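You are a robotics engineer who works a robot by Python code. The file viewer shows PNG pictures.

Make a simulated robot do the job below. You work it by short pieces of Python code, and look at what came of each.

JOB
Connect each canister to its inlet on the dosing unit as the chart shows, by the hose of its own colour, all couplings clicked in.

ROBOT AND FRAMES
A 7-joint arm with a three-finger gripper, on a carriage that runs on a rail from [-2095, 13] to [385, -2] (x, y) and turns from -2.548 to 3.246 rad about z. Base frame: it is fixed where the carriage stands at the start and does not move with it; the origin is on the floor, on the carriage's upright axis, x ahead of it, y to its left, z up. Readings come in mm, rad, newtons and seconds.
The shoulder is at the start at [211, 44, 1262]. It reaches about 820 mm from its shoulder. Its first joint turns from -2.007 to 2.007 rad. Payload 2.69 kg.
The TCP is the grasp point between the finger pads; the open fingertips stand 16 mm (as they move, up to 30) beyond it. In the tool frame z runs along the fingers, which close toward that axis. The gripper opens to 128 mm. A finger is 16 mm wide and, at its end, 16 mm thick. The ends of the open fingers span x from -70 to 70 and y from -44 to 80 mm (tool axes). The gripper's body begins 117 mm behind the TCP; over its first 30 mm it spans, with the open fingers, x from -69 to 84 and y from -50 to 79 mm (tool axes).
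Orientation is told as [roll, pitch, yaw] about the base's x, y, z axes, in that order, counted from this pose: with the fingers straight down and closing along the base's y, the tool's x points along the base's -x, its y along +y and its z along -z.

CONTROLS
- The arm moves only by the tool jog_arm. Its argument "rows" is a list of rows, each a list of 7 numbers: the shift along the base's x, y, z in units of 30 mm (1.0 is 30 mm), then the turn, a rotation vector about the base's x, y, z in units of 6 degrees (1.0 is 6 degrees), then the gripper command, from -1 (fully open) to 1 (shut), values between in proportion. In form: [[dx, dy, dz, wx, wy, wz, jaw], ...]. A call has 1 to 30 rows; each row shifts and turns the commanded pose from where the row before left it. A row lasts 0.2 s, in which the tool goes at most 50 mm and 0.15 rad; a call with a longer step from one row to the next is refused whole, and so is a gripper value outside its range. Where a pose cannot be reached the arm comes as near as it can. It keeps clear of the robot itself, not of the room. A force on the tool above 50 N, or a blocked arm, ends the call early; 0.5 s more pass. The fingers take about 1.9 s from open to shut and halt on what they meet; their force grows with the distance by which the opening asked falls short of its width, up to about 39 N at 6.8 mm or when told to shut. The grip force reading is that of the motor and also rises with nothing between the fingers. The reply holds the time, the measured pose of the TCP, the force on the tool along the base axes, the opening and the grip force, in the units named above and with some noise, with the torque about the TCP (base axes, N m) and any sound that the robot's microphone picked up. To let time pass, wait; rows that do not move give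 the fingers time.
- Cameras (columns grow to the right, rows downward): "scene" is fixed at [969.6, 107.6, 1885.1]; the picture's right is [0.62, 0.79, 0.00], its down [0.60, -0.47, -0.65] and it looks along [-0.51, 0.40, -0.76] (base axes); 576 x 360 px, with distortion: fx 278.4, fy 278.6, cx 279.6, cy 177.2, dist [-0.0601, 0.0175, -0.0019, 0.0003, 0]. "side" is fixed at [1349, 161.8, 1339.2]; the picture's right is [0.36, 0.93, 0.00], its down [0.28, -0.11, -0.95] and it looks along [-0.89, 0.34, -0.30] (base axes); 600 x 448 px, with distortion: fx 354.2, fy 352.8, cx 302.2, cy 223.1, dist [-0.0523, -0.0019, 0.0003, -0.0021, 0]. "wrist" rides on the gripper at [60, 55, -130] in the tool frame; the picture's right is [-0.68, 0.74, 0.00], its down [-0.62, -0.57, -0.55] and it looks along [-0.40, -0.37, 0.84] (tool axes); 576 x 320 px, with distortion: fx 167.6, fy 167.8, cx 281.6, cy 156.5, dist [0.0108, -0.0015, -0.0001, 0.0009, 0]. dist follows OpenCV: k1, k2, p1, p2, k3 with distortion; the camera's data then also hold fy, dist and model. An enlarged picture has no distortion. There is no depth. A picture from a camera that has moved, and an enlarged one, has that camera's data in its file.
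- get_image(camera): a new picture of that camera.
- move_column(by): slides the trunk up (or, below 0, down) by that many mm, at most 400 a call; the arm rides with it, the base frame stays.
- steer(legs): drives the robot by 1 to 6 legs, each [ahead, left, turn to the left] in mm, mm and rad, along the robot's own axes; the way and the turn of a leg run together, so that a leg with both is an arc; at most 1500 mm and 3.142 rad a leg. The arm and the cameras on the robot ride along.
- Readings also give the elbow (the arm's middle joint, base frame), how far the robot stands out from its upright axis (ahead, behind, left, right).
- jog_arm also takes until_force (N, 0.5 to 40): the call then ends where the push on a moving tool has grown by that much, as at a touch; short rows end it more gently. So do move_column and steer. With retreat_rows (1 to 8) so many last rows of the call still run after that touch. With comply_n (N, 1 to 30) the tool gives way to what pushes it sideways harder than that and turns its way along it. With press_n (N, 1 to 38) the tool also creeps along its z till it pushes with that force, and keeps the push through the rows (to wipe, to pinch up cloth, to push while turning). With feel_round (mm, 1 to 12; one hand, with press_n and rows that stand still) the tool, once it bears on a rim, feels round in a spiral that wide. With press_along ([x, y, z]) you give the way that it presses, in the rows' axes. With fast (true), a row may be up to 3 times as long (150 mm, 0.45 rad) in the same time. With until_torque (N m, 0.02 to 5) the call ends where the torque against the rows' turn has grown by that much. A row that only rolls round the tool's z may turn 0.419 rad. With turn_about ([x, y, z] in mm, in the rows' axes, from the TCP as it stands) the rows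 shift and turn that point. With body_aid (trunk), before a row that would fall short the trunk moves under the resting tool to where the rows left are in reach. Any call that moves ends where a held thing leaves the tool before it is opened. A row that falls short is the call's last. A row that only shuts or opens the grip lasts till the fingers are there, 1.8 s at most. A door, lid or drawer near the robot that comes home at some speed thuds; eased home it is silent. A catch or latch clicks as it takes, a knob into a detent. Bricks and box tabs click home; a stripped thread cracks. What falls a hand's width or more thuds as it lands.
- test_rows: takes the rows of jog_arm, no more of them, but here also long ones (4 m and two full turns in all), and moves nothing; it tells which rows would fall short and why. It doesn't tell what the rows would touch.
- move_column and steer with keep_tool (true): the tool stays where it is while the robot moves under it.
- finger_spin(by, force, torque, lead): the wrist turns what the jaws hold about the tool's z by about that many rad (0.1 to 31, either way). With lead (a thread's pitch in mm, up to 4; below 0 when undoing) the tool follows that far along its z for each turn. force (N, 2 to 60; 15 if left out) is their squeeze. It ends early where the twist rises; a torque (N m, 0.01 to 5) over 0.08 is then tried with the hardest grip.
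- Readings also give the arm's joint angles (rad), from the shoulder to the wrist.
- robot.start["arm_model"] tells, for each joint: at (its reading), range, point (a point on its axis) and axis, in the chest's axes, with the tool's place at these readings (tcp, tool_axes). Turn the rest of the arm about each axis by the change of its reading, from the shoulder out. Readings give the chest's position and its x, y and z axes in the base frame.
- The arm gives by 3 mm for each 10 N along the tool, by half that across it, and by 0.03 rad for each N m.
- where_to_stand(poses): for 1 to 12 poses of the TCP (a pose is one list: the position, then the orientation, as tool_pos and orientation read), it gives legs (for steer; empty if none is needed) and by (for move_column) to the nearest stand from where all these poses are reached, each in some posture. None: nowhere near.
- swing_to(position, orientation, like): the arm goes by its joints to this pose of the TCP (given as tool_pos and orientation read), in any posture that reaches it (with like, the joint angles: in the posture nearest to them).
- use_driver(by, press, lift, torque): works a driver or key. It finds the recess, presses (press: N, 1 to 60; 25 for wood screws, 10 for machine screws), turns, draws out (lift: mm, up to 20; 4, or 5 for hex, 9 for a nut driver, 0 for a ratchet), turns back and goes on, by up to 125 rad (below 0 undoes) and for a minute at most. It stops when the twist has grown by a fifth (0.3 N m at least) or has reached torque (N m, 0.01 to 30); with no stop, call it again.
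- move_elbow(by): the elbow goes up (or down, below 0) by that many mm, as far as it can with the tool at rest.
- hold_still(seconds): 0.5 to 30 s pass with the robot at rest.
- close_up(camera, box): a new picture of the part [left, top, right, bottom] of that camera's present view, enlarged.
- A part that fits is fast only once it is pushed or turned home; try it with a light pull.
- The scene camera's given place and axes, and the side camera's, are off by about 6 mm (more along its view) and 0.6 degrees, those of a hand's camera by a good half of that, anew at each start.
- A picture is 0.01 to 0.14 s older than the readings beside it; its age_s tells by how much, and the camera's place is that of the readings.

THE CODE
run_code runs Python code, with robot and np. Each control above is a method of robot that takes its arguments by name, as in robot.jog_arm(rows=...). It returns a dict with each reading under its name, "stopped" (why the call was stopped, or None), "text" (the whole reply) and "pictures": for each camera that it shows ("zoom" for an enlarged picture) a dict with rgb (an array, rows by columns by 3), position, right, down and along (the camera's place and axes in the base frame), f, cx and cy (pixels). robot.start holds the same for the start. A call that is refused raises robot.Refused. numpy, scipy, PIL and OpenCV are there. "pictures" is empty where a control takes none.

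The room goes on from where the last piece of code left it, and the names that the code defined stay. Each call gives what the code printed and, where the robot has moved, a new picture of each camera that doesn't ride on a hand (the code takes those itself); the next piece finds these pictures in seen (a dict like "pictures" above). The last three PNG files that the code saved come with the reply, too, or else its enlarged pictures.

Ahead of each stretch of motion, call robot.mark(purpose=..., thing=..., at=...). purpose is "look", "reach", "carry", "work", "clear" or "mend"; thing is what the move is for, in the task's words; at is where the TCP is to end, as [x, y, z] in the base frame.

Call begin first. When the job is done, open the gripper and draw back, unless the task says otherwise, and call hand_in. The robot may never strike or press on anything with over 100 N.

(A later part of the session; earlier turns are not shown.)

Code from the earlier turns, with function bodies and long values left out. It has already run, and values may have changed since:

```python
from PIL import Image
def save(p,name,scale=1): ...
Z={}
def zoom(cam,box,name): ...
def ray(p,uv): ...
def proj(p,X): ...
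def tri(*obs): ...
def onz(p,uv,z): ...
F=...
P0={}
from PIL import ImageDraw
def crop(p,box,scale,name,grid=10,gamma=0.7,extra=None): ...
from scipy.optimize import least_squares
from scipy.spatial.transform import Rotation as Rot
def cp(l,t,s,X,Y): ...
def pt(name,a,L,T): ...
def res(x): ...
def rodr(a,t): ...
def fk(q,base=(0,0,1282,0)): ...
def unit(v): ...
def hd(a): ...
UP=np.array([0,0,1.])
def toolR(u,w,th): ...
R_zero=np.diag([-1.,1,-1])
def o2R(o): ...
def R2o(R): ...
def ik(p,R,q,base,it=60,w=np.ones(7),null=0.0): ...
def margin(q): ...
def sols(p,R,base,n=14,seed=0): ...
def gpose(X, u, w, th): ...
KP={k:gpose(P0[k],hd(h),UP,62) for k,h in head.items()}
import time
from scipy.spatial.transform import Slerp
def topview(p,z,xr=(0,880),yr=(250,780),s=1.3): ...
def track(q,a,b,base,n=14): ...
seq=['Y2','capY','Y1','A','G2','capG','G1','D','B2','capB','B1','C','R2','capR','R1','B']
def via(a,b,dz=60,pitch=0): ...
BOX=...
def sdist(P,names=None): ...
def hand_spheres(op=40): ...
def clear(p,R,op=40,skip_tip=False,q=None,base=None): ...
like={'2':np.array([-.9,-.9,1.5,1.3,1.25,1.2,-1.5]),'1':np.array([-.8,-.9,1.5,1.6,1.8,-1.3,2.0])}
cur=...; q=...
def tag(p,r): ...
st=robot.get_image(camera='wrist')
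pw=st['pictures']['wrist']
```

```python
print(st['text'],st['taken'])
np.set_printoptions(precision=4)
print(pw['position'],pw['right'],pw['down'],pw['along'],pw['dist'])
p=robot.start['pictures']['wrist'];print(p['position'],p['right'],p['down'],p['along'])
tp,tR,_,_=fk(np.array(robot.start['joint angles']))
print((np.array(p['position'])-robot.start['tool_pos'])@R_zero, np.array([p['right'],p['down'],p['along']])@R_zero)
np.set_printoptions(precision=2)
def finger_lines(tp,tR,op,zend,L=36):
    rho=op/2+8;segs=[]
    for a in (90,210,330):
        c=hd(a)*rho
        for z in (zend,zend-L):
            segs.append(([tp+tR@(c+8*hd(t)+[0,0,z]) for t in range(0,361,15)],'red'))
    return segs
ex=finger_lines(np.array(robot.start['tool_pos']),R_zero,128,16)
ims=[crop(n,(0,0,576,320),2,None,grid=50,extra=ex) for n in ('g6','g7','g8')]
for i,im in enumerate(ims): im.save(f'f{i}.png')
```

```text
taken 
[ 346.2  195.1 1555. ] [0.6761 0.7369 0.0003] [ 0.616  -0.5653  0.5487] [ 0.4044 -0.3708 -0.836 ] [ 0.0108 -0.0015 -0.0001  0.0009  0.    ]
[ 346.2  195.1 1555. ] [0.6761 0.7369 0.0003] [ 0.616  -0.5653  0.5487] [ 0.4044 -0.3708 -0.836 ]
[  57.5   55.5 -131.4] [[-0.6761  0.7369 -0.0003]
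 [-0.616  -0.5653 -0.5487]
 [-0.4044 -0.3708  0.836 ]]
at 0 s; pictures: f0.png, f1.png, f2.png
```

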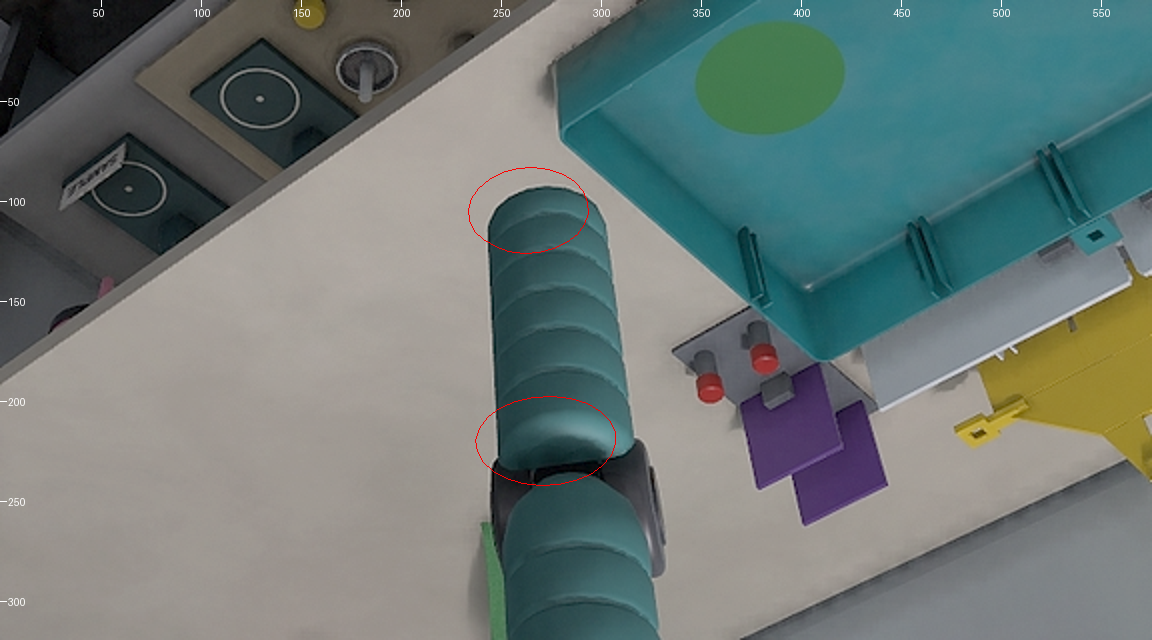

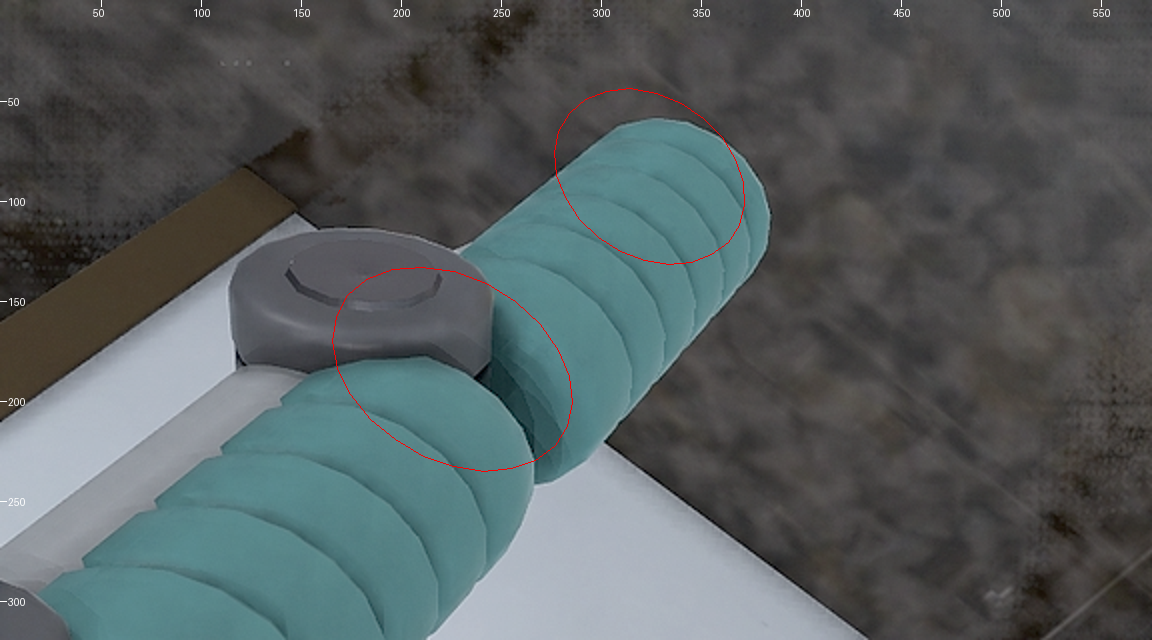

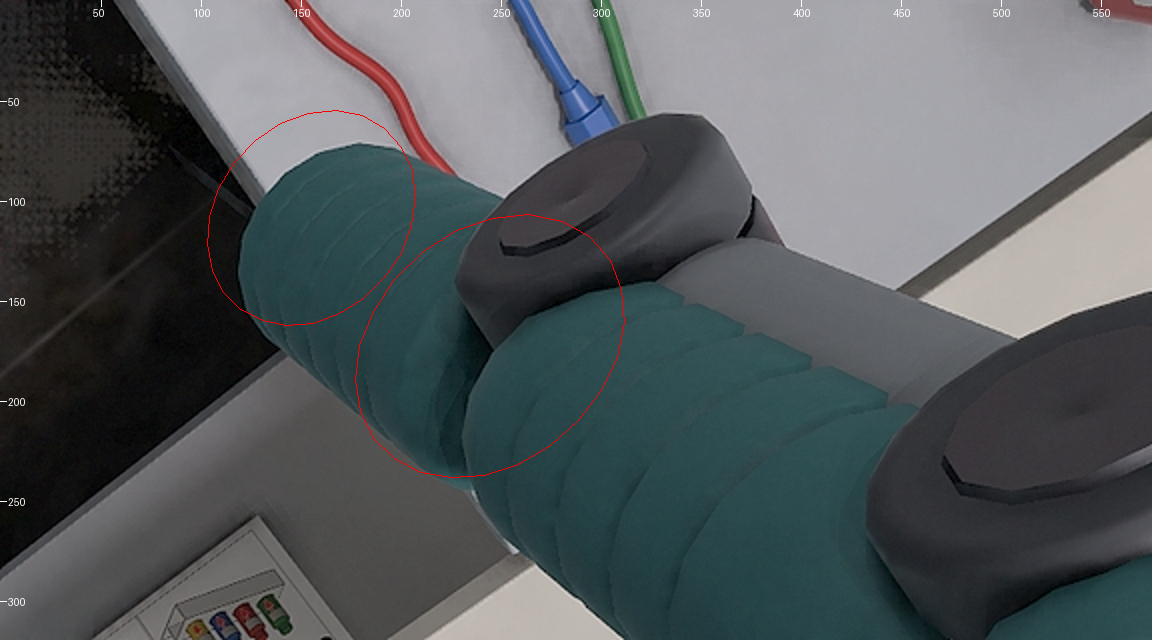

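```python
CAM_T=np.array([57.5,55.5,-131.4]);CAM_R=np.array([[-0.6761,0.7369,-0.0003],[-0.616,-0.5653,-0.5487],[-0.4044,-0.3708,0.836]]).T  # cam->tool
SIL={('g6',210):[(489,240),(491,300),(495,380),(498,440),(606,225),(614,290),(624,360),(632,430),(503,203),(525,191),(550,186),(578,190),(597,203)],
('g7',330):[(480,238),(530,198),(590,148),(620,126),(660,118),(695,125),(725,142),(755,175),(771,215),(763,258),(735,295),(690,350),(640,405)],
('g8',90):[(490,191),(440,168),(390,148),(358,143),(320,153),(285,176),(255,208),(241,245),(239,285),(252,316),(285,352),(340,400),(390,443)]}
def fsdf(P,c,zend,r=8,f=2.0):
    d=np.stack([np.linalg.norm(P[...,:2]-c[:2],axis=-1)-(r-f),P[...,2]-(zend-f)],-1)
    return np.linalg.norm(np.maximum(d,0),axis=-1)+np.minimum(d.max(-1),0)-f
def camdir(p,uv): return unit([(uv[0]-p['cx'])/p['f'],(uv[1]-p['cy'])/p['f'],1])
TS=np.arange(90,260,0.25)[:,None]
def finger_res(dt,dr,rho=72,zend=16,r=8,f=2,SIL=SIL):
    R=Rot.from_rotvec(dr).as_matrix()@CAM_R;o=[]
    for (n,a),pts in SIL.items():
        for X,Y in pts:
            d=R@camdir(Z[n],cp(0,0,2,X,Y));o.append(fsdf(CAM_T+dt+TS*d,hd(a)*rho,zend,r,f).min())
    return np.array(o)
for mode in range(3):
    if mode==0: fn=lambda x:finger_res(x[:3],[0,0,0],r=x[3],f=x[4]);x0=[0,0,0,8,2]
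    if mode==1: fn=lambda x:np.r_[finger_res(x[:3],x[5:8]/100,r=x[3],f=x[4]),x[5:8]*0.2];x0=[0,0,0,8,2,0,0,0]
    if mode==2: fn=lambda x:np.r_[finger_res(x[:3],x[5:8]/100,r=x[3],f=x[4],rho=x[8]),x[5:8]*0.2];x0=[0,0,0,8,2,0,0,0,72]
    s=least_squares(fn,np.array(x0,float),diff_step=None,x_scale=1,method='lm');print(s.x,np.sqrt((s.fun**2).mean()))
    if mode==1: DT=s.x[:3].copy();DR=s.x[5:8]/100
```

```text
[ 2.93 -0.62  1.65  7.92 -0.98] 0.1397003645427349
[ 2.82 -1.01  1.63  7.94 -0.92 -0.26  0.07 -0.  ] 0.14661144269977705
[ 2.24 -1.27  0.32  7.86  1.73 -0.36  0.34  0.04 71.69] 0.12962050037417194
at 0 s; pictures: none, as the robot has not moved
```

```python
CAM_T0=CAM_T.copy();CAM_R0=CAM_R.copy()
DT=np.array([2.4,-1.0,0.9]);DR=np.array([-0.002,0.002,0.0])
ST=dict(robot.start)
def show(r):
    global ST
    ST=r
    print('t',r['time_s'],'stop',r['stopped'],'pos',r['tool_pos'],'ori',r['orientation'],'F',r['force'],'T',r['torque'],'w',r['gripper_width'],'gf',r['finger_force'])
    print('   q',r['joint angles'],'chest',r['chest position'],[l for l in r['text'].split('\n') if not any(l.startswith(k) for k in ('time_s','tool_pos','orientation','force:','torque','gripper_width','finger_force','joint angles','elbow','trunk travel','robot x','stands out','chest'))])
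    return r
def cur(): return np.array(ST['tool_pos'],float),o2R(ST['orientation'])
def curbase(): return (*ST['chest position'],ST['robot x, y, heading'][2])
robot.mark(purpose='reach',thing='yellow hose, left coupling',at=[100,470,790])
r=show(robot.steer(legs=[[280,0,0]]))
r=show(robot.move_column(by=-80))
print(r['stands out'],r['robot x, y, heading'],r['chest axes'])
```

```text
t 1.8 stop None pos [686.1, 136.8, 1422.6] ori [0.001, 0.005, -0.002] F [1.0, -0.1, 0.2] T [0.0, 0.1, 0.01] w 128.0 gf 0.0
   q [-0.284, -0.173, -0.047, 1.166, -1.175, 2.73, -0.717] chest [280.8, -0.9, 1281.6] []
t 3.3 stop None pos [682.0, 137.0, 1344.9] ori [-0.001, 0.0, -0.001] F [0.4, 0.2, 0.6] T [-0.01, -0.01, 0.01] w 128.0 gf 0.0
   q [-0.283, -0.178, -0.047, 1.166, -1.171, 2.726, -0.712] chest [278.3, -1.5, 1201.9] []
[484.0, 2584.0, 272.0, 219.0] [278.5, -0.6, 0.0] [[1.0, -0.0016, 0.0001], [0.0016, 1.0, 0.0001], [-0.0001, -0.0001, 1.0]]
at 3 s; pictures: scene, side
```

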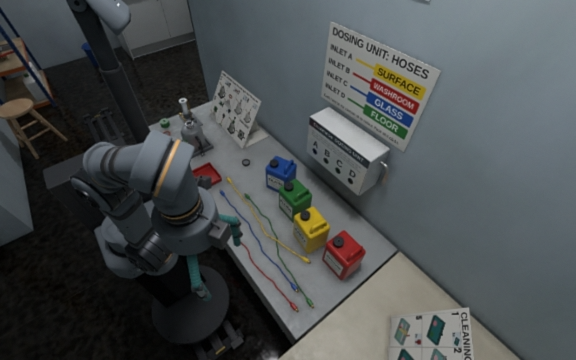

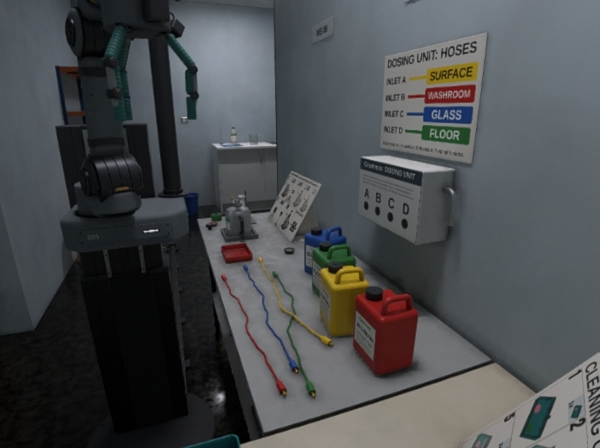

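```python
from scipy.interpolate import CubicSpline,PchipInterpolator
from scipy.spatial.transform import RotationSpline
def jaw(op): return float(np.clip(1-op/64,-1,1))
def path(way,vmax=42,wmax=0.125,nmin=3,ease=True):
    """way: list of (p,R). returns poses after each row"""
    P=np.array([w[0] for w in way],float);Rs=Rot.from_matrix([w[1] for w in way])
    d=[max(np.linalg.norm(P[i+1]-P[i])/vmax,(Rs[i+1]*Rs[i].inv()).magnitude()/wmax,1e-3) for i in range(len(P)-1)]
    s=np.r_[0,np.cumsum(d)]
    if len(P)>2:
        fp=PchipInterpolator(s,P);rv=(Rs*Rs[0].inv());fr=RotationSpline(s,Rs)
    else:
        fp=lambda t:P[0]+np.outer(t/s[-1],P[1]-P[0]);fr=Slerp(s,Rs)
    t=np.linspace(0,s[-1],400);pp=fp(t);rr=fr(t)
    ds=np.maximum(np.linalg.norm(np.diff(pp,axis=0),axis=1)/vmax,(rr[1:]*rr[:-1].inv()).magnitude()/wmax)+1e-9
    L=np.r_[0,np.cumsum(ds)]
    n=max(nmin,int(np.ceil(L[-1]+(2.0 if ease else 0))))
    v=np.ones(n)
    if ease:
        for i,f in enumerate((0.33,0.7)):
            if n>2*i+1: v[i]=min(v[i],f);v[-1-i]=min(v[-1-i],f)
    u=np.cumsum(v)/v.sum()*L[-1];tt=np.clip(np.interp(u,L,t),0,s[-1])
    return list(zip(fp(tt),fr(tt).as_matrix()))
def to_rows(start,poses,g):
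    rows=[];p,R=start;g=np.broadcast_to(g,len(poses))
    for (p2,R2),gg in zip(poses,g):
        rows.append([*((p2-p)/30),*(Rot.from_matrix(R2@R.T).as_rotvec()/np.radians(6)),float(gg)]);p,R=p2,R2
    return [[float(x) for x in r] for r in rows]
def check(poses,op=40,q=None,skip_tip=False):
    q=np.array(ST['joint angles']) if q is None else q;b=curbase();worst=(999,);em=0;mm=9
    for p,R in poses:
        q,e=ik(p,R,q,b,it=5,null=0.05);q,e=ik(p,R,q,b,it=15);em=max(em,e);mm=min(mm,margin(q).min())
        worst=min(worst,clear(p,R,op,skip_tip,q,b)[0])
    print('n',len(poses),'clear',worst,'ikerr %.1f margin %.2f'%(em,mm),q);return q
TH=67
ZF=26.0;YF=-9.5   # start of the fingertip's fillet and the side fingers' line, tool frame, at the grip
def grasp_pose(front,u,th,back):
    R=toolR(u,UP,th);return front-u*back-R@np.array([0,YF,ZF]),R
gY2=grasp_pose(P0['Y2']+11.6*hd(177),hd(177),TH,13)
pre=(gY2[0]+np.array([35,-2,60]),gY2[1])
mid=(np.array([330,405,1060.]),toolR(hd(165),UP,30))
ps1=path([cur(),(np.array([560,300,1215.]),toolR(hd(125),UP,14)),mid]);q=check(ps1,128)
ps2=path([mid,pre]);check(ps2,60,q)
rows=to_rows(cur(),ps1+ps2,0.3)
print(robot.test_rows(rows=rows[:30])['text'])
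print(gY2[0],len(rows))
```

```text
n 15 clear (144, 'cG', 'tip') ikerr 0.0 margin 0.09 [-0.77 -0.74  0.23  2.31  0.66  0.81 -0.72]
n 10 clear (52, 'cG', 'wr') ikerr 0.0 margin 0.27 [-0.73 -1.04  1.5   1.49  1.37  1.34 -1.79]
every row is in reach
[ 93.49 470.5  793.08] 25
at 3 s; pictures: scene, side
```

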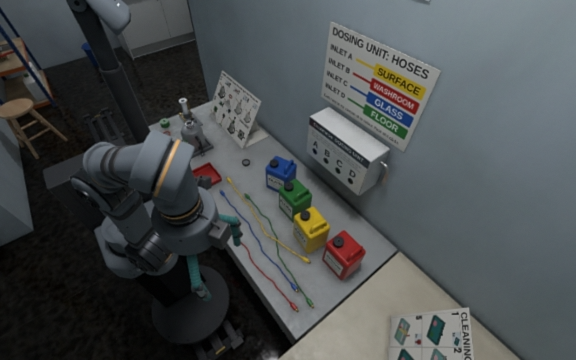

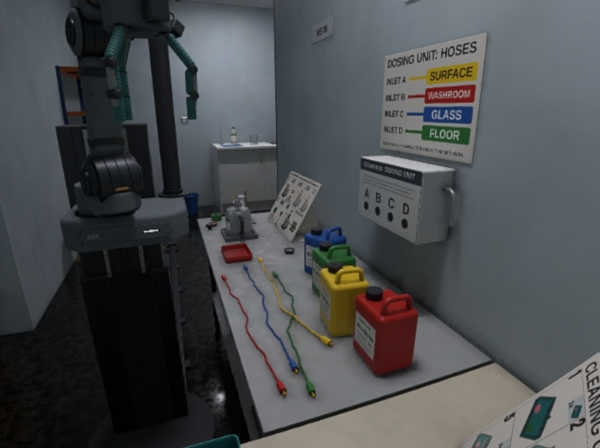

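```python
CMD=cur();G=-1.0
def run(poses,g=None,**kw):
    global CMD,G
    if g is None: g=G
    rows=to_rows(CMD,poses,g)
    r=show(robot.jog_arm(rows=rows,**kw));G=rows[-1][6]
    CMD=poses[-1] if not r['stopped'] else cur()
    p,R=cur();print('   off cmd',p-poses[-1][0],Rot.from_matrix(R@poses[-1][1].T).as_rotvec()*1000)
    return r
def wcal(p):
    """correct a wrist picture's pose by the calibration; keeps the tool pose that it implies"""
    if 'raw' not in p: p['raw']=(np.array(p['position'],float),np.array([p['right'],p['down'],p['along']],float).T)
    pos,Rc=p['raw'];tR=Rot.from_matrix(Rc@CAM_R0.T).as_matrix();tp=pos-tR@CAM_T0
    R=tR@Rot.from_rotvec(DR).as_matrix()@CAM_R0
    p['tp'],p['tR']=tp,tR;p['position']=tp+tR@(CAM_T0+DT);p['right'],p['down'],p['along']=R.T
    return p
def wimg(name,scale=2):
    p=wcal(robot.get_image(camera='wrist')['pictures']['wrist']);Z[name]=p;p['op']=ST['gripper_width']
    crop(p,(0,0,576,320),scale,name,grid=50,gamma=0.8);return p
def zoom(cam,box,name,sv=True):
    p=robot.close_up(camera=cam,box=[int(round(b)) for b in box])['pictures']['zoom'];p['cam']=cam
    if cam=='wrist': wcal(p);p['op']=ST['gripper_width']
    elif cam in FIX: fcal(p)
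    Z[name]=p
    if sv: save(p,name+'.png')
    return p
FIX={}
robot.mark(purpose='reach',thing='yellow hose, left coupling',at=list(gY2[0]))
r=run(ps1,np.linspace(-0.85,jaw(28),len(ps1)-3).tolist()+[jaw(28)]*3)
p=wimg('w1');print(p['tp'],cur()[0])
```

```text
t 6.9 stop None pos [330.5, 404.4, 1057.2] ori [0.524, 0.005, 1.312] F [-0.8, -0.8, 0.0] T [-0.02, 0.02, -0.01] w 27.9 gf 0.1
   q [-0.99, -0.412, 0.188, 2.382, 0.632, 0.84, -0.826] chest [278.6, -1.5, 1201.9] ["joints allow a turn about the tool's z of: [4.014, -2.443]"]
   off cmd [ 0.5 -0.6 -2.8] [-4.73  1.67  3.  ]
[ 331.45  402.96 1057.08] [ 330.5  404.4 1057.2]
at 7 s; pictures: scene, side, w1.png
```

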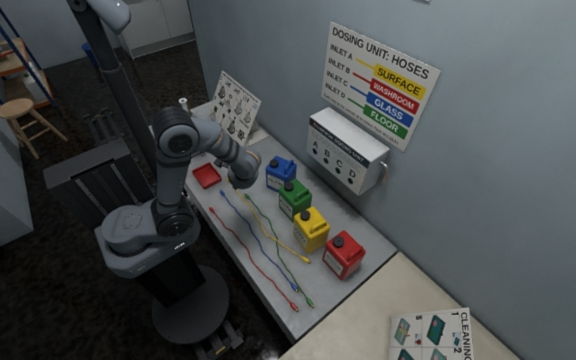

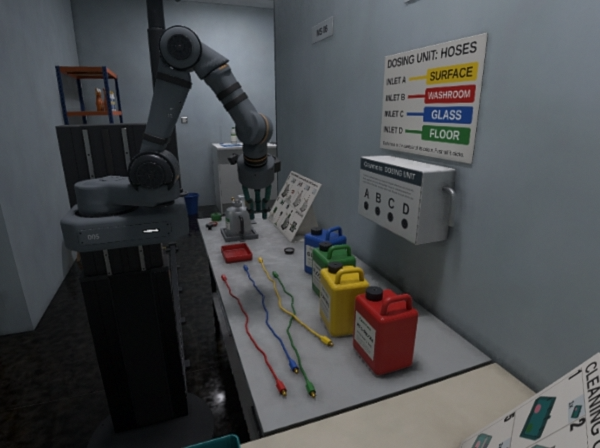

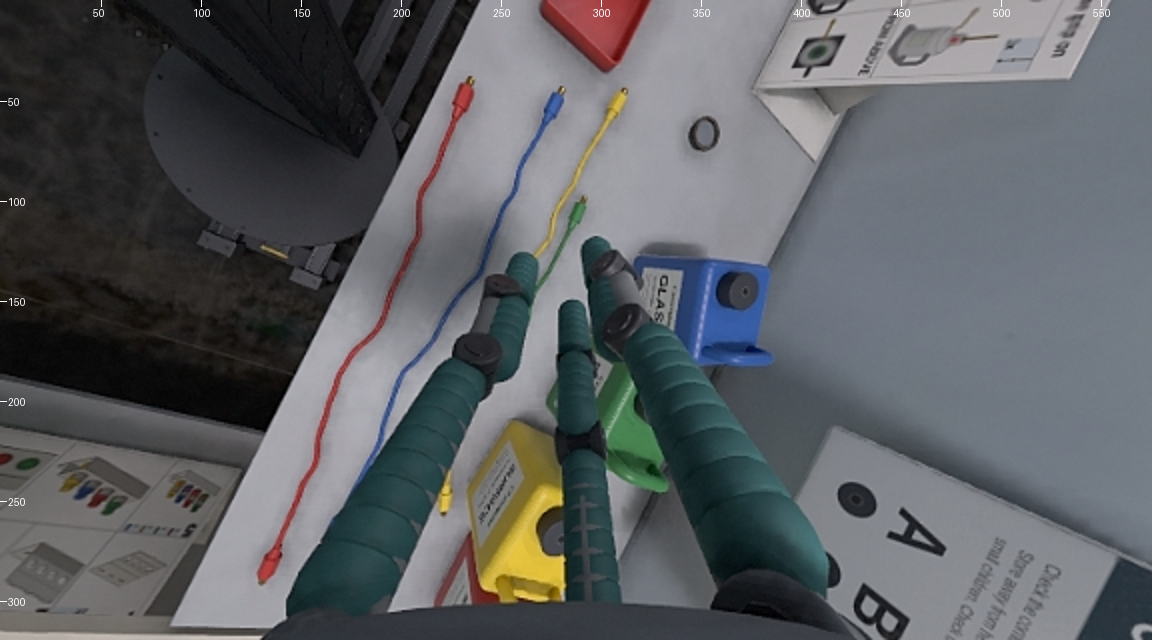

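```python
def zat(cam,X,name,w=96,sv=False):
    ref=wcal(robot.get_image(camera='wrist')['pictures']['wrist']) if cam=='wrist' else (fcal(dict(robot.start['pictures'][cam]),cam) if cam in FIX else robot.start['pictures'][cam])
    H,W=ref['rgb'].shape[:2];uv=proj(ref,X);h=w*H/W
    l=np.clip(uv[0]-w/2,0,W-w);t=np.clip(uv[1]-h/2,0,H-h)
    return zoom(cam,[l,t,l+w,t+h],name,sv)
def sheet(items,name,half=40,s=4,cols=4,extra=None,gamma=0.7):
    ims=[]
    for n,X in items:
        uv=proj(Z[n],X) if len(X)==3 else np.array(X);l,t=int(uv[0])-half,int(uv[1])-half
        im=crop(n,(l,t,l+2*half,t+2*half),s,None,grid=10 if s>=4 else (20 if s>=2 else 50),extra=extra,gamma=gamma);ImageDraw.Draw(im).text((30,2*half*s-14),f'{n} l={l} t={t}',fill='cyan');ims.append(im)
    w=2*half*s;rows=(len(ims)+cols-1)//cols;S=Image.new('RGB',(w*min(cols,len(ims)),w*rows))
    for i,im in enumerate(ims): S.paste(im,((i%cols)*w,(i//cols)*w))
    S.save(name+'.png')
it=[]
for k in ['Y2','B2','R2','G2','R1','Y1','capB','A']:
    zat('wrist',P0[k],'w1'+k);it.append(('w1'+k,P0[k]))
sheet(it,'s1',half=75,s=2)
zoom('wrist',[240,108,336,180],'w1f',False);crop('w1f',(0,0,576,320),2,'s2',grid=50)
zoom('side',[200,100,330,230],'h3')
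```

```text
at 7 s; pictures: s1.png, s2.png, h3.png
```

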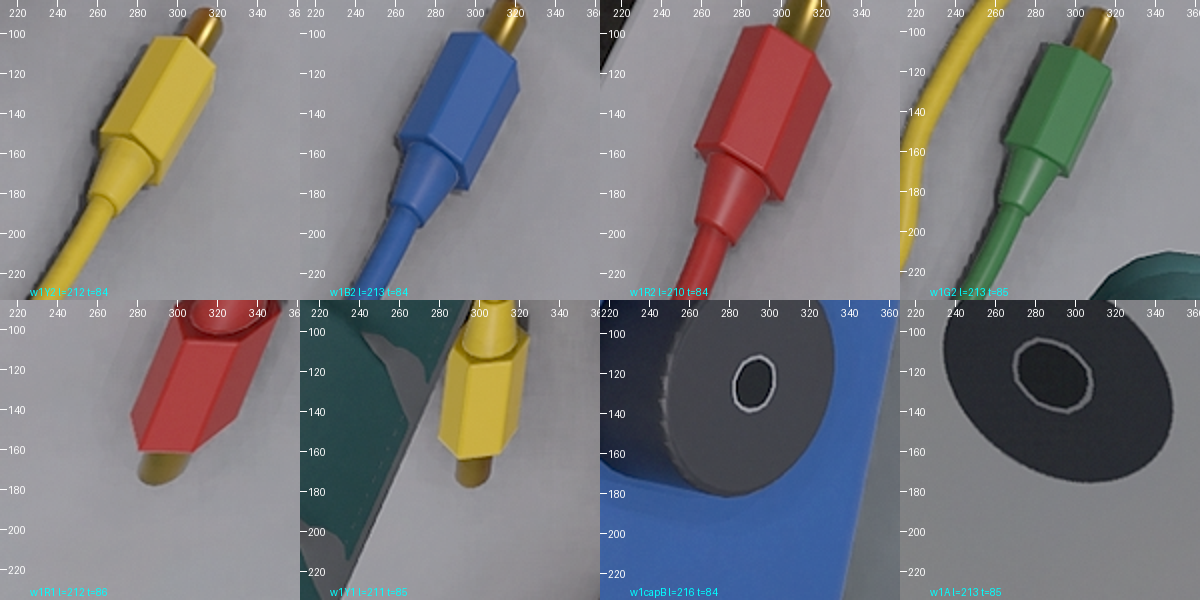

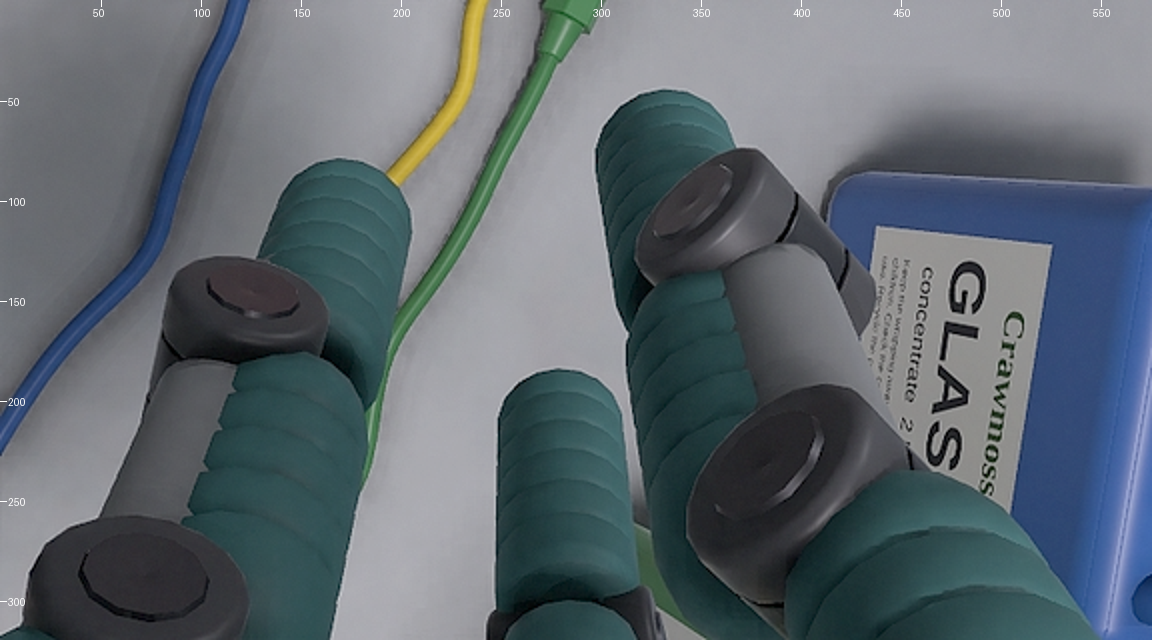

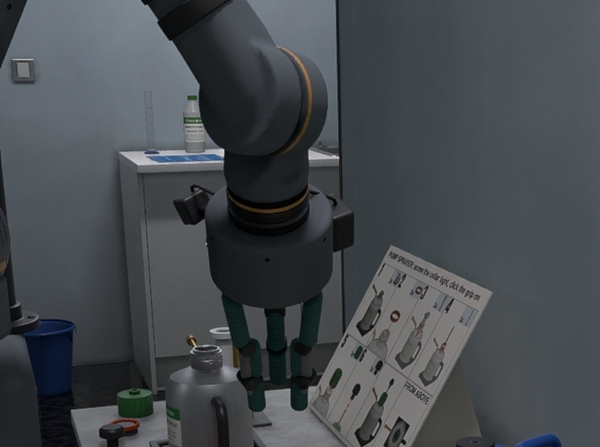

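```python
from scipy.ndimage import map_coordinates,gaussian_filter
DIM=dict(a=8.53,L=23.2,T=11.6,rt=3.75,cl=11.0,c1=6.0,c2=4.3)
def plug_sdf(P,D=None):
    D=D or DIM
    ap=D['a']*np.cos(np.pi/6)
    hx=np.max([np.abs(P[...,1]*np.cos(t)+P[...,2]*np.sin(t)) for t in (np.pi/6,np.pi/2,5*np.pi/6)],0)-ap
    h=np.maximum(hx,np.maximum(P[...,0],-D['L']-P[...,0]))
    r=np.hypot(P[...,1],P[...,2])
    t=np.maximum(r-D['rt'],np.maximum(P[...,0]-D['T']+0.8,-P[...,0]))
    s=(-D['L']-P[...,0])/D['cl'];c=np.maximum(r-(D['c1']+(D['c2']-D['c1'])*s),np.maximum(-s,s-1)*D['cl'])
    ho=np.maximum(r-3,np.maximum(P[...,0]+D['L'],-70-P[...,0]))
    return np.min([h,t,c,ho],0)
def ZEND(op): return ZE
ZE=28.
def hand_sdf(P,op):  # tool frame
    rho=op/2+8;out=[]
    for a in (90,210,330):
        e=hd(a);t=hd(a+90);ze=ZEND(op)
        d=np.maximum(np.linalg.norm(P[...,:2]-(e*rho)[:2],axis=-1)-8.3,np.maximum(P[...,2]-ze,ze-90-P[...,2]));out.append(d)
        for dz in (42,86):
            Q=P-(e*(rho+6)+[0,0,ze-dz]);s=Q@t
            out.append(np.maximum(np.linalg.norm(Q-s[...,None]*t,axis=-1)-9,np.abs(s)-12))
        A=e*(rho+6)+[0,0,ze-86];B=e*38+[0,0,-118];u=np.clip((P-A)@(B-A)/((B-A)@(B-A)),0,1)
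        out.append(np.linalg.norm(P-A-u[...,None]*(B-A),axis=-1)-10)
    out.append(np.maximum(np.linalg.norm(P[...,:2],axis=-1)-52,np.maximum(P[...,2]+117,-200-P[...,2])))
    return np.min(out,0)
def plug_samples(c):
    """c camera place in plug frame; returns function dims->(points,tangents)"""
    ph=np.arctan2(c[2],c[1])
    def f(D):
        P=[];T=[];V=lambda k,x:np.array([x,D['a']*np.cos(k*np.pi/3),D['a']*np.sin(k*np.pi/3)])
        for k in range(6):
            for s in np.linspace(.1,.9,9): P.append(V(k,-s*D['L']));T.append([1,0,0])
            for x in (0,-D['L']):
                for s in (.2,.4,.6,.8): P.append(V(k,x)*(1-s)+V(k+1,x)*s);T.append(unit(V(k+1,x)-V(k,x)))
        for sg in (1,-1):
            n=np.array([0,np.cos(ph+sg*np.pi/2),np.sin(ph+sg*np.pi/2)])
            for s in np.linspace(.1,.8,8): P.append(n*D['rt']+[s*D['T'],0,0]);T.append([1,0,0])
            for s in np.linspace(.15,.85,5): P.append(n*(D['c1']+(D['c2']-D['c1'])*s)+[-D['L']-s*D['cl'],0,0]);T.append(unit(n*(D['c2']-D['c1'])+[-D['cl'],0,0]))
        for d in np.linspace(-1,1,7):
            a_=ph+d+(np.pi if c[0]>0 else 0)
            n=np.array([0,np.cos(a_),np.sin(a_)]);P.append(n*(D['rt']-0.45)+[D['T']-0.3,0,0]);T.append([0,-n[2],n[1]])
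        return np.array(P,float),np.array(T,float)
    return f
def smooth(p):
    if 'sm' not in p: p['sm']=np.stack([gaussian_filter(np.sqrt(p['rgb'][...,i].astype(float)),0.8) for i in range(3)],-1)
    return p['sm']
def samp(p,uv):
    return np.stack([map_coordinates(smooth(p)[...,i],[uv[...,1],uv[...,0]],order=1,mode='nearest') for i in range(3)],-1)
def vis_mask(p,Pl,X,R,hand=None):
    c=(np.array(p['position'])-X)@R;d=c-Pl;d/=np.linalg.norm(d,axis=1)[:,None]
    ts=np.arange(0.7,45,0.7);m=plug_sdf(Pl[:,None]+ts[None,:,None]*d[:,None]).min(1)>-0.12
    if hand is None and 'tp' in p: hand=(p['tp'],p['tR'],p['op'])
    if hand is not None:
        W=Pl@R.T+X;Pt=(W-hand[0])@hand[1];dt=d@R.T@hand[1];ts=np.arange(0,170,1.5)
        m&=hand_sdf(Pt[:,None]+ts[None,:,None]*dt[:,None],hand[2]).min(1)>0.2
    return m
def edge_obs(p,X,R,rng=4,hand=None,off=(0,0)):
    f=plug_samples((np.array(p['position'])-X)@R);Pl,Tl=f(DIM);m=vis_mask(p,Pl,X,R,hand)
    uv=proj(p,Pl@R.T+X);t=proj(p,(Pl+.1*Tl)@R.T+X)-uv;t/=np.linalg.norm(t,axis=1)[:,None]+1e-9;n=np.c_[-t[:,1],t[:,0]];uv=uv+off
    H,W=p['rgb'].shape[:2];m&=(uv[:,0]>3)&(uv[:,0]<W-4)&(uv[:,1]>3)&(uv[:,1]<H-4)
    s=np.arange(-rng,rng+.01,.25);Q=uv[:,None]+s[None,:,None]*n[:,None]
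    g=np.mean([np.linalg.norm(samp(p,Q+.7*n[:,None]+k*t[:,None])-samp(p,Q-.7*n[:,None]+k*t[:,None]),axis=-1) for k in (-1,0,1)],0)
    i=(g*np.exp(-.5*(s/rng)**2)).argmax(1);gs=g[np.arange(len(i)),i];m&=(i>0)&(i<len(s)-1)&(gs>0.25)
    return dict(f=f,m=m,uv=(uv+s[i][:,None]*n)[m],n=n[m],w=np.clip(gs[m]/1.0,0.4,1))
def edge_res(p,e,X,R,D=None):
    Pl=e['f'](D or DIM)[0][e['m']]
    return ((proj(p,Pl@R.T+X)-e['uv'])*e['n']).sum(1)*e['w']
def coarse(p,X,R,rng=60,hand=None,step=2):
    Pl,Tl=plug_samples((np.array(p['position'])-X)@R)(DIM);m=vis_mask(p,Pl,X,R,hand);Pl,Tl=Pl[m],Tl[m]
    uv=proj(p,Pl@R.T+X);t=proj(p,(Pl+.1*Tl)@R.T+X)-uv;t/=np.linalg.norm(t,axis=1)[:,None]+1e-9;n=np.c_[-t[:,1],t[:,0]]
    o=np.stack(np.meshgrid(np.arange(-rng,rng+1,step),np.arange(-rng,rng+1,step)),-1).reshape(-1,2)
    Q=uv[None]+o[:,None];g=np.minimum(np.linalg.norm(samp(p,Q+1.5*n)-samp(p,Q-1.5*n),axis=-1),2.5).mean(1)
    return o[g.argmax()].astype(float)
def plug_lines(X,R,col='cyan'):
    V=lambda k,x:X+R@np.array([x,DIM['a']*np.cos(k*np.pi/3),DIM['a']*np.sin(k*np.pi/3)])
    o=[([V(k,x) for k in range(7)],col) for x in (0,-DIM['L'])]+[([V(k,0),V(k,-DIM['L'])],col) for k in range(6)]
    o.append(([X+R@np.array([DIM['T'],DIM['rt']*np.cos(t),DIM['rt']*np.sin(t)]) for t in np.linspace(0,2*np.pi,20)],col));return o
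def Rz(a): return rodr(UP,np.radians(a))
def ring_uv(p,X,nrm,uv0,r=5.0,rng=6):
    a=unit(np.cross(nrm,[1,0,0]));b=np.cross(nrm,a);t=np.linspace(0,2*np.pi,48,endpoint=False)[:,None];C=np.cos(t)*a+np.sin(t)*b
    c0=proj(p,X);best=(-1e9,)
    for rr in np.arange(r-.8,r+.81,.1):
        E=proj(p,X+rr*C)-c0;Ei=E*0.68;Eo=E*1.35
        def sc(o):
            s=lambda E_:samp(p,o[:,None]+E_[None]).mean(-1)
            return np.median(s(E)-np.maximum(s(Ei),s(Eo)),1)*.5+(s(E)-np.maximum(s(Ei),s(Eo))).mean(1)*.5
        g=np.stack(np.meshgrid(*[np.arange(-rng,rng+.1,1.)]*2),-1).reshape(-1,2)+uv0;o=g[sc(g).argmax()]
        g=np.stack(np.meshgrid(*[np.arange(-1,1.01,.2)]*2),-1).reshape(-1,2)+o;v=sc(g)
        best=max(best,(v.max(),tuple(g[v.argmax()]),rr))
    return np.array(best[1]),best[2],best[0]
for n in ('a1','a2','b1','b2','b3','d3'): Z[n]['cam']='side'
for n in ('a3','c1','c2','c3','d1','d2'): Z[n]['cam']='scene'
NRM={k:(UP if k.startswith('cap') else np.array([0,-1.,0])) for k in ['A','B','C','D','capB','capG','capY','capR']}
RO=[]
for k in NRM:
    for n,uv in F[k]: u,rr,sc=ring_uv(Z[n],P0[k],NRM[k],np.array(uv),rng=3);RO.append((n,k,u));print(k,n,u,round(rr,2),round(sc,2))
for n,k,uv in [('w1capB','capB',(292.5,125)),('w1A','A',(289,122))]:
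    u,rr,sc=ring_uv(Z[n],P0[k],NRM[k],np.array(uv),rng=3);RO.append((n,k,u));print(k,n,u,round(rr,2),round(sc,2))
head={'Y1':18.6,'G1':-5,'B1':0,'R1':2.3,'Y2':177,'G2':179,'B2':179,'R2':182}
PL={k:np.r_[P0[k]+11.6*hd(h),h] for k,h in head.items()}
PV=[(n,k) for k in head for n,_ in F[k]]+[('w1'+k,k) for k in ['Y2','B2','R2','G2','R1','Y1']]
OFF={}
for n,k in PV:
    OFF[n,k]=coarse(Z[n],PL[k][:3],Rz(PL[k][3]),50 if n[0]=='w' else 8,step=2 if n[0]=='w' else 1);print(n,k,OFF[n,k],end='; ')
```

```text
A b1 [ 83.2 332.8] 4.9 1.16
A c1 [116.4 157.6] 5.0 0.95
B b1 [150.4 364.2] 4.9 1.27
B c1 [183.  212.4] 5.0 0.73
C b1 [225.6 399.2] 4.9 1.41
C c1 [253.6 271. ] 5.1 1.22
D b1 [310.8 439.4] 5.0 1.23
D c1 [328.6 333.4] 5.0 1.16
capB d3 [83.4 41.4] 5.2 0.29
capB d1 [174.   71.6] 5.1 1.29
capG d3 [127.8 115.2] 5.2 0.7
capG d1 [262.4 209.4] 5.1 1.43
capY d3 [176.4 217.4] 5.1 1.18
capY d2 [151.2  83. ] 5.0 1.62
capR d3 [368.8 344. ] 5.0 1.85
capR d2 [349.  240.4] 5.0 1.67
capB w1capB [292.9 125.4] 4.8 2.8
A w1A [288.8 122.2] 4.7 2.91
b2 Y1 [2. 1.]; c2 Y1 [2. 0.]; b2 G1 [1. 2.]; c2 G1 [0. 3.]; b2 B1 [1. 2.]; c2 B1 [0. 1.]; b2 R1 [2. 2.]; c2 R1 [0. 1.]; b3 Y2 [0. 2.]; c3 Y2 [ 2. -2.]; b3 G2 [0. 1.]; c3 G2 [ 2. -1.]; b3 B2 [-1.  3.]; c3 B2 [ 1. -2.]; b3 R2 [1. 2.]; c3 R2 [ 2. -1.]; w1Y2 Y2 [  2. -20.]; w1B2 B2 [  4. -20.]; w1R2 R2 [  6. -18.]; w1G2 G2 [  4. -22.]; w1R1 R1 [ 26. -44.]; w1Y1 Y1 [ 16. -32.];
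at 7 s; pictures: none, as the robot has not moved
```

```python
def fcal(p,cam=None,x=None):
    cam=cam or p['cam']
    if 'raw' not in p: p['raw']=(np.array(p['position'],float),np.array([p['right'],p['down'],p['along']],float).T)
    x=FIX[cam] if x is None else x
    p['position']=p['raw'][0]+x[:3];p['right'],p['down'],p['along']=(Rot.from_rotvec(x[3:]/1000).as_matrix()@p['raw'][1]).T;return p
def wcal(p,cal=None,x=None):
    if 'raw' not in p: p['raw']=(np.array(p['position'],float),np.array([p['right'],p['down'],p['along']],float).T)
    dt,dr=(DT,DR) if cal is None else cal
    pos,Rc=p['raw'];tR=Rot.from_matrix(Rc@CAM_R0.T).as_matrix();tp=pos-tR@CAM_T0
    if x is not None: tp=tp+x[:3];tR=Rot.from_rotvec(x[3:]/1000).as_matrix()@tR
    R=tR@Rot.from_rotvec(dr).as_matrix()@CAM_R0
    p['tp'],p['tR']=tp,tR;p['position']=tp+tR@(CAM_T0+dt);p['right'],p['down'],p['along']=R.T
    return p
SIL[('w1f',330)]=[(262,252),(275,215),(292,181),(312,165),(343,158),(372,166),(398,186),(411,220),(408,265),(401,310)]
SIL[('w1f',90)]=[(622,305),(606,240),(598,185),(597,140),(612,110),(636,94),(665,89),(695,96),(720,115),(732,140)]
SIL[('w1f',210)]=[(497,570),(497,500),(498,425),(510,392),(530,375),(560,369),(590,375),(612,395),(622,425),(628,490),(636,565)]
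def fres(dt,dr,ze,d_rho):
    A={k:v for k,v in SIL.items() if k[0]!='w1f'};B={k:v for k,v in SIL.items() if k[0]=='w1f'}
    return np.r_[finger_res(dt,dr,72+d_rho[0],16,7.9,2,A),finger_res(dt,dr,22+d_rho[1],ze,7.9,2,B)]
CAM_T=CAM_T0
FIX={'scene':np.zeros(6),'side':np.zeros(6)}
SK={k:P0[k].copy() for k in NRM};VW={'w1':np.zeros(6)};ZT=774.;DRHO=np.zeros(2)
dk=['a','L','T','rt','c1','c2']
def BA(iters=3,first_off=None):
    global DT,DR,ZT,ZE,DRHO
    pk=sorted({k for n,k in PV});sk=list(SK);vk=list(VW);names=sorted({n for n,k in PV}|{n for n,k,u in RO})
    for it in range(iters):
        E={(n,k):edge_obs(Z[n],PL[k][:3],Rz(PL[k][3]),rng=4 if it<iters-1 else 2.5,off=(first_off.get((n,k),(0,0)) if first_off and it==0 else (0,0))) for n,k in PV}
        x0=np.r_[FIX['scene'],FIX['side'],DT,DR*1000,ZT,ZE,DRHO,[DIM[k] for k in dk],np.ravel([VW[k] for k in vk]),np.ravel([PL[k][[0,1,3]] for k in pk]),np.ravel([SK[k] for k in sk])]
        def unp(x):
            i=28;vw={k:x[i+6*j:i+6*j+6] for j,k in enumerate(vk)};i+=6*len(vk)
            pl={k:np.r_[x[i+3*j:i+3*j+2],x[18],x[i+3*j+2]] for j,k in enumerate(pk)};i+=3*len(pk)
            s={k:x[i+3*j:i+3*j+3] for j,k in enumerate(sk)}
            for n in names:
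                p=Z[n]
                if p['cam']=='wrist': wcal(p,(x[12:15],x[15:18]/1000),vw[n[:2]])
                else: fcal(p,x=x[:6] if p['cam']=='scene' else x[6:12])
            return vw,pl,s,{**DIM,**dict(zip(dk,x[22:28]))}
        cache={}
        def fn(x):
            vw,pl,s,D=unp(x);o=[];key=tuple(x[22:28])
            if key not in cache: cache[key]={nk:e['f'](D)[0][e['m']] for nk,e in E.items()}
            for (n,k),e in E.items(): o.append(((proj(Z[n],cache[key][n,k]@Rz(pl[k][3]).T+pl[k][:3])-e['uv'])*e['n']).sum(1)*e['w']/1.2)
            for n,k,u in RO: o.append((proj(Z[n],s[k])-u)/0.5)
            key=tuple(x[12:22])
            if key not in cache: cache[key]=fres(x[12:15],x[15:18]/1000,x[19],x[20:22])/0.25
            o.append(cache[key])
            pr=[x[0:3]/5,x[3:6]/8,x[6:9]/5,x[9:12]/8,x[12:15]/3,x[15:18]/5,x[20:22]/0.3]+[np.r_[v[:3]/0.6,v[3:]/1.5] for v in vw.values()]
            zc=np.array([s[k][2] for k in sk if k.startswith('cap')]);zi=np.array([s[k][2] for k in 'ABCD'])
            pr+=[(zc-zc.mean())/0.3,(zi-zi.mean())/0.3]
            return np.concatenate(o+pr)
        s_=least_squares(fn,x0,loss='soft_l1' if it>0 or not first_off else 'linear',max_nfev=12,x_scale='jac');x=s_.x
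        vw,pl,s,D=unp(x);VW.update({k:v.copy() for k,v in vw.items()});PL.update(pl);SK.update({k:v.copy() for k,v in s.items()});DIM.update(D)
        FIX['scene'],FIX['side']=x[:6].copy(),x[6:12].copy();DT,DR,ZT,ZE,DRHO=x[12:15].copy(),x[15:18]/1000,x[18],x[19],x[20:22].copy()
        print('rms',np.sqrt((s_.fun**2).mean()),len(s_.fun))
    sd=np.sqrt(np.diag(np.linalg.inv(s_.jac.T@s_.jac)))
    print(FIX,'\nDT',DT,'DR',DR*1000,'ZT %.2f+-%.2f'%(ZT,sd[18]),'ZE',ZE,DRHO,{k:round(float(v),2) for k,v in DIM.items()},VW)
    for k in pk: print(k,PL[k])
    for k in sk: print(k,SK[k])
    print([ (n,k,(proj(Z[n],SK[k])-u).round(1)) for n,k,u in RO])
t0=time.time();BA(3,OFF);print(time.time()-t0)
sheet([(n,PL[k][:3]-10*hd(PL[k][3])) for n,k in PV if n[0]=='w'][:4]+[(n,PL[k][:3]-10*hd(PL[k][3])) for n,k in PV if k in('Y2','R1') and n[0]!='w'],'s1',half=70,s=2,extra=sum([plug_lines(v[:3],Rz(v[3])) for v in PL.values()],[]))
```

```text
rms 0.8823378050134456 2159
rms 0.8705424883241758 2158
rms 0.6101398266231193 2150
{'scene': array([-0.05, -0.78, -5.73,  2.15,  3.8 ,  8.65]), 'side': array([ 2.04, -2.49, -0.71,  1.19, -0.08,  2.87])} 
DT [ 2.22 -0.18 -0.8 ] DR [0.12 5.37 2.03] ZT 765.82+-2.06 ZE 29.53231473398192 [ 0.19 -0.1 ] {'a': 8.8, 'L': 23.91, 'T': 11.9, 'rt': 4.0, 'cl': 11.0, 'c1': 6.42, 'c2': 4.43} {'w1': array([-0.03,  0.05,  0.05, -1.12, -0.64, -0.09])}
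B1 [711.56 385.37 765.82  -0.06]
B2 [100.64 397.62 765.82 178.66]
G1 [793.68 394.58 765.82  -5.02]
G2 [195.58 486.6  765.82 181.02]
R1 [767.87 337.66 765.82   3.13]
R2 [157.71 304.82 765.82 182.97]
Y1 [650.21 501.62 765.82  17.86]
Y2 [ 47.48 470.16 765.82 176.48]
A [ 370.72  755.75 1043.95]
B [ 440.76  755.43 1043.93]
C [ 510.87  754.92 1043.96]
D [ 580.85  754.61 1043.75]
capB [229.52 640.05 934.42]
capG [381.85 607.21 934.4 ]
capY [539.99 565.77 934.34]
capR [707.28 587.89 934.24]
[('b1', 'A', array([-0.1,  0.1])), ('c1', 'A', array([ 0.1, -0.1])), ('b1', 'B', array([0., 0.])), ('c1', 'B', array([-0.1, -0. ])), ('b1', 'C', array([0. , 0.1])), ('c1', 'C', array([-0., -0.])), ('b1', 'D', array([-0.2, -0.2])), ('c1', 'D', array([0.3, 0. ])), ('d3', 'capB', array([ 0.1, -0.1])), ('d1', 'capB', array([ 0.1, -0.2])), ('d3', 'capG', array([0.2, 0.1])), ('d1', 'capG', array([-0.2,  0. ])), ('d3', 'capY', array([ 0.1, -0.1])), ('d2', 'capY', array([-0.1,  0.1])), ('d3', 'capR', array([-0. , -0.2])), ('d2', 'capR', array([0.1, 0.1])), ('w1capB', 'capB', array([-0.2, -0.1])), ('w1A', 'A', array([-0., -0.]))]
17.931637048721313
at 7 s; pictures: s1.png
```

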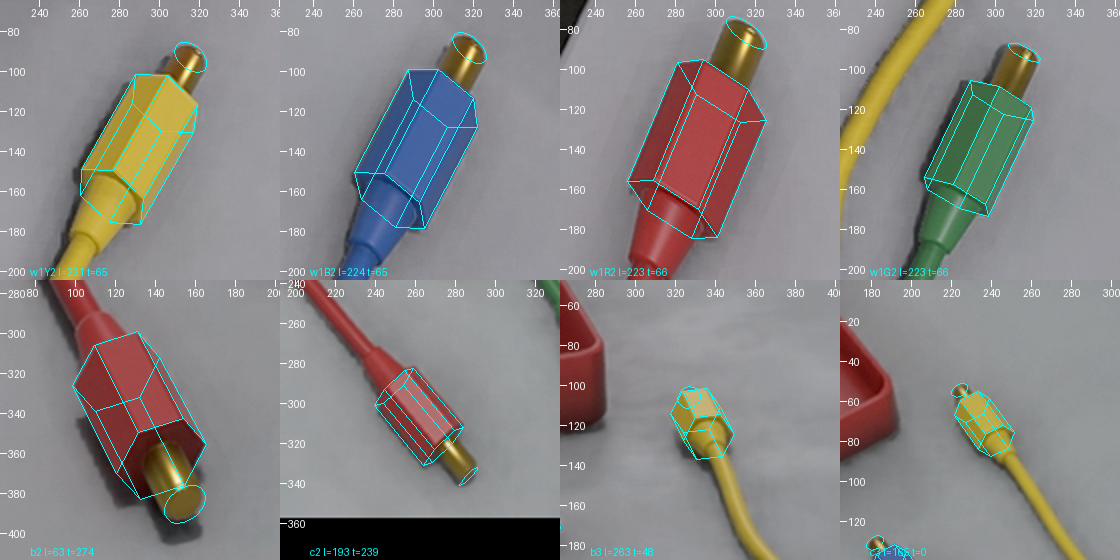

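```python
BOX={k:((c[0]-9,c[1],c[2]-(7 if k.startswith(('table','tray')) else 5)),h,y) for k,(c,h,y) in BOX.items()}
def hand_spheres(op=40):
    rho=op/2+8;S=[]
    for a in (90,210,330):
        e=hd(a)
        for z in (21,8,-5): S.append((*(e*rho)[:2],z,8,'tip'))
        S.append((*(e*(rho+6))[:2],-13,14,'kn'));S.append((*(e*(rho+6))[:2],-57,14,'kn'));S.append((*(e*(rho/2+22))[:2],-88,11,'link'))
    S+= [(64,58,-138,24,'cam'),(-50,0,-160,28,'box')]
    for a in range(0,360,45):
        for z in (-135,-170): S.append((*(hd(a)*32)[:2],z,21,'body'))
    S+=[(0,0,-215,42,'wr'),(0,0,-280,60,'wr')]
    return np.array([s[:4] for s in S],float),[s[4] for s in S]
ZF=26.7;YF=-9.6
gY2=grasp_pose(PL['Y2'][:3],hd(PL['Y2'][3]),TH,13)
pre=(gY2[0]-20*hd(PL['Y2'][3])+[0,0,40],gY2[1])
ps=path([CMD,pre]);check(ps,28);print(robot.test_rows(rows=to_rows(CMD,ps,G))['text'])
robot.mark(purpose='reach',thing='yellow hose, left coupling',at=list(gY2[0]))
r=run(ps)
p=wimg('w2');p['cam']='wrist';print(p['tp'],cur()[0])
```

```text
n 10 clear (36, 'tray', 'tip') ikerr 0.0 margin 0.16 [-0.97 -0.81  1.57  1.53  1.44  1.37 -1.92]
every row is in reach
t 9.2 stop None pos [102.8, 465.8, 822.3] ori [1.171, -0.002, 1.516] F [0.1, 0.0, 0.5] T [-0.01, 0.01, 0.01] w 27.9 gf 0.1
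   q [-1.243, -0.426, 1.564, 1.649, 1.353, 1.4, -2.046] chest [278.1, -1.7, 1200.9] ["joints allow a turn about the tool's z of: [5.061, -1.92]"]
   off cmd [ 1.59 -1.05 -2.79] [2.09 1.51 6.64]
[102.51 464.24 823.66] [102.8 465.8 822.3]
at 9 s; pictures: scene, side, w2.png
```

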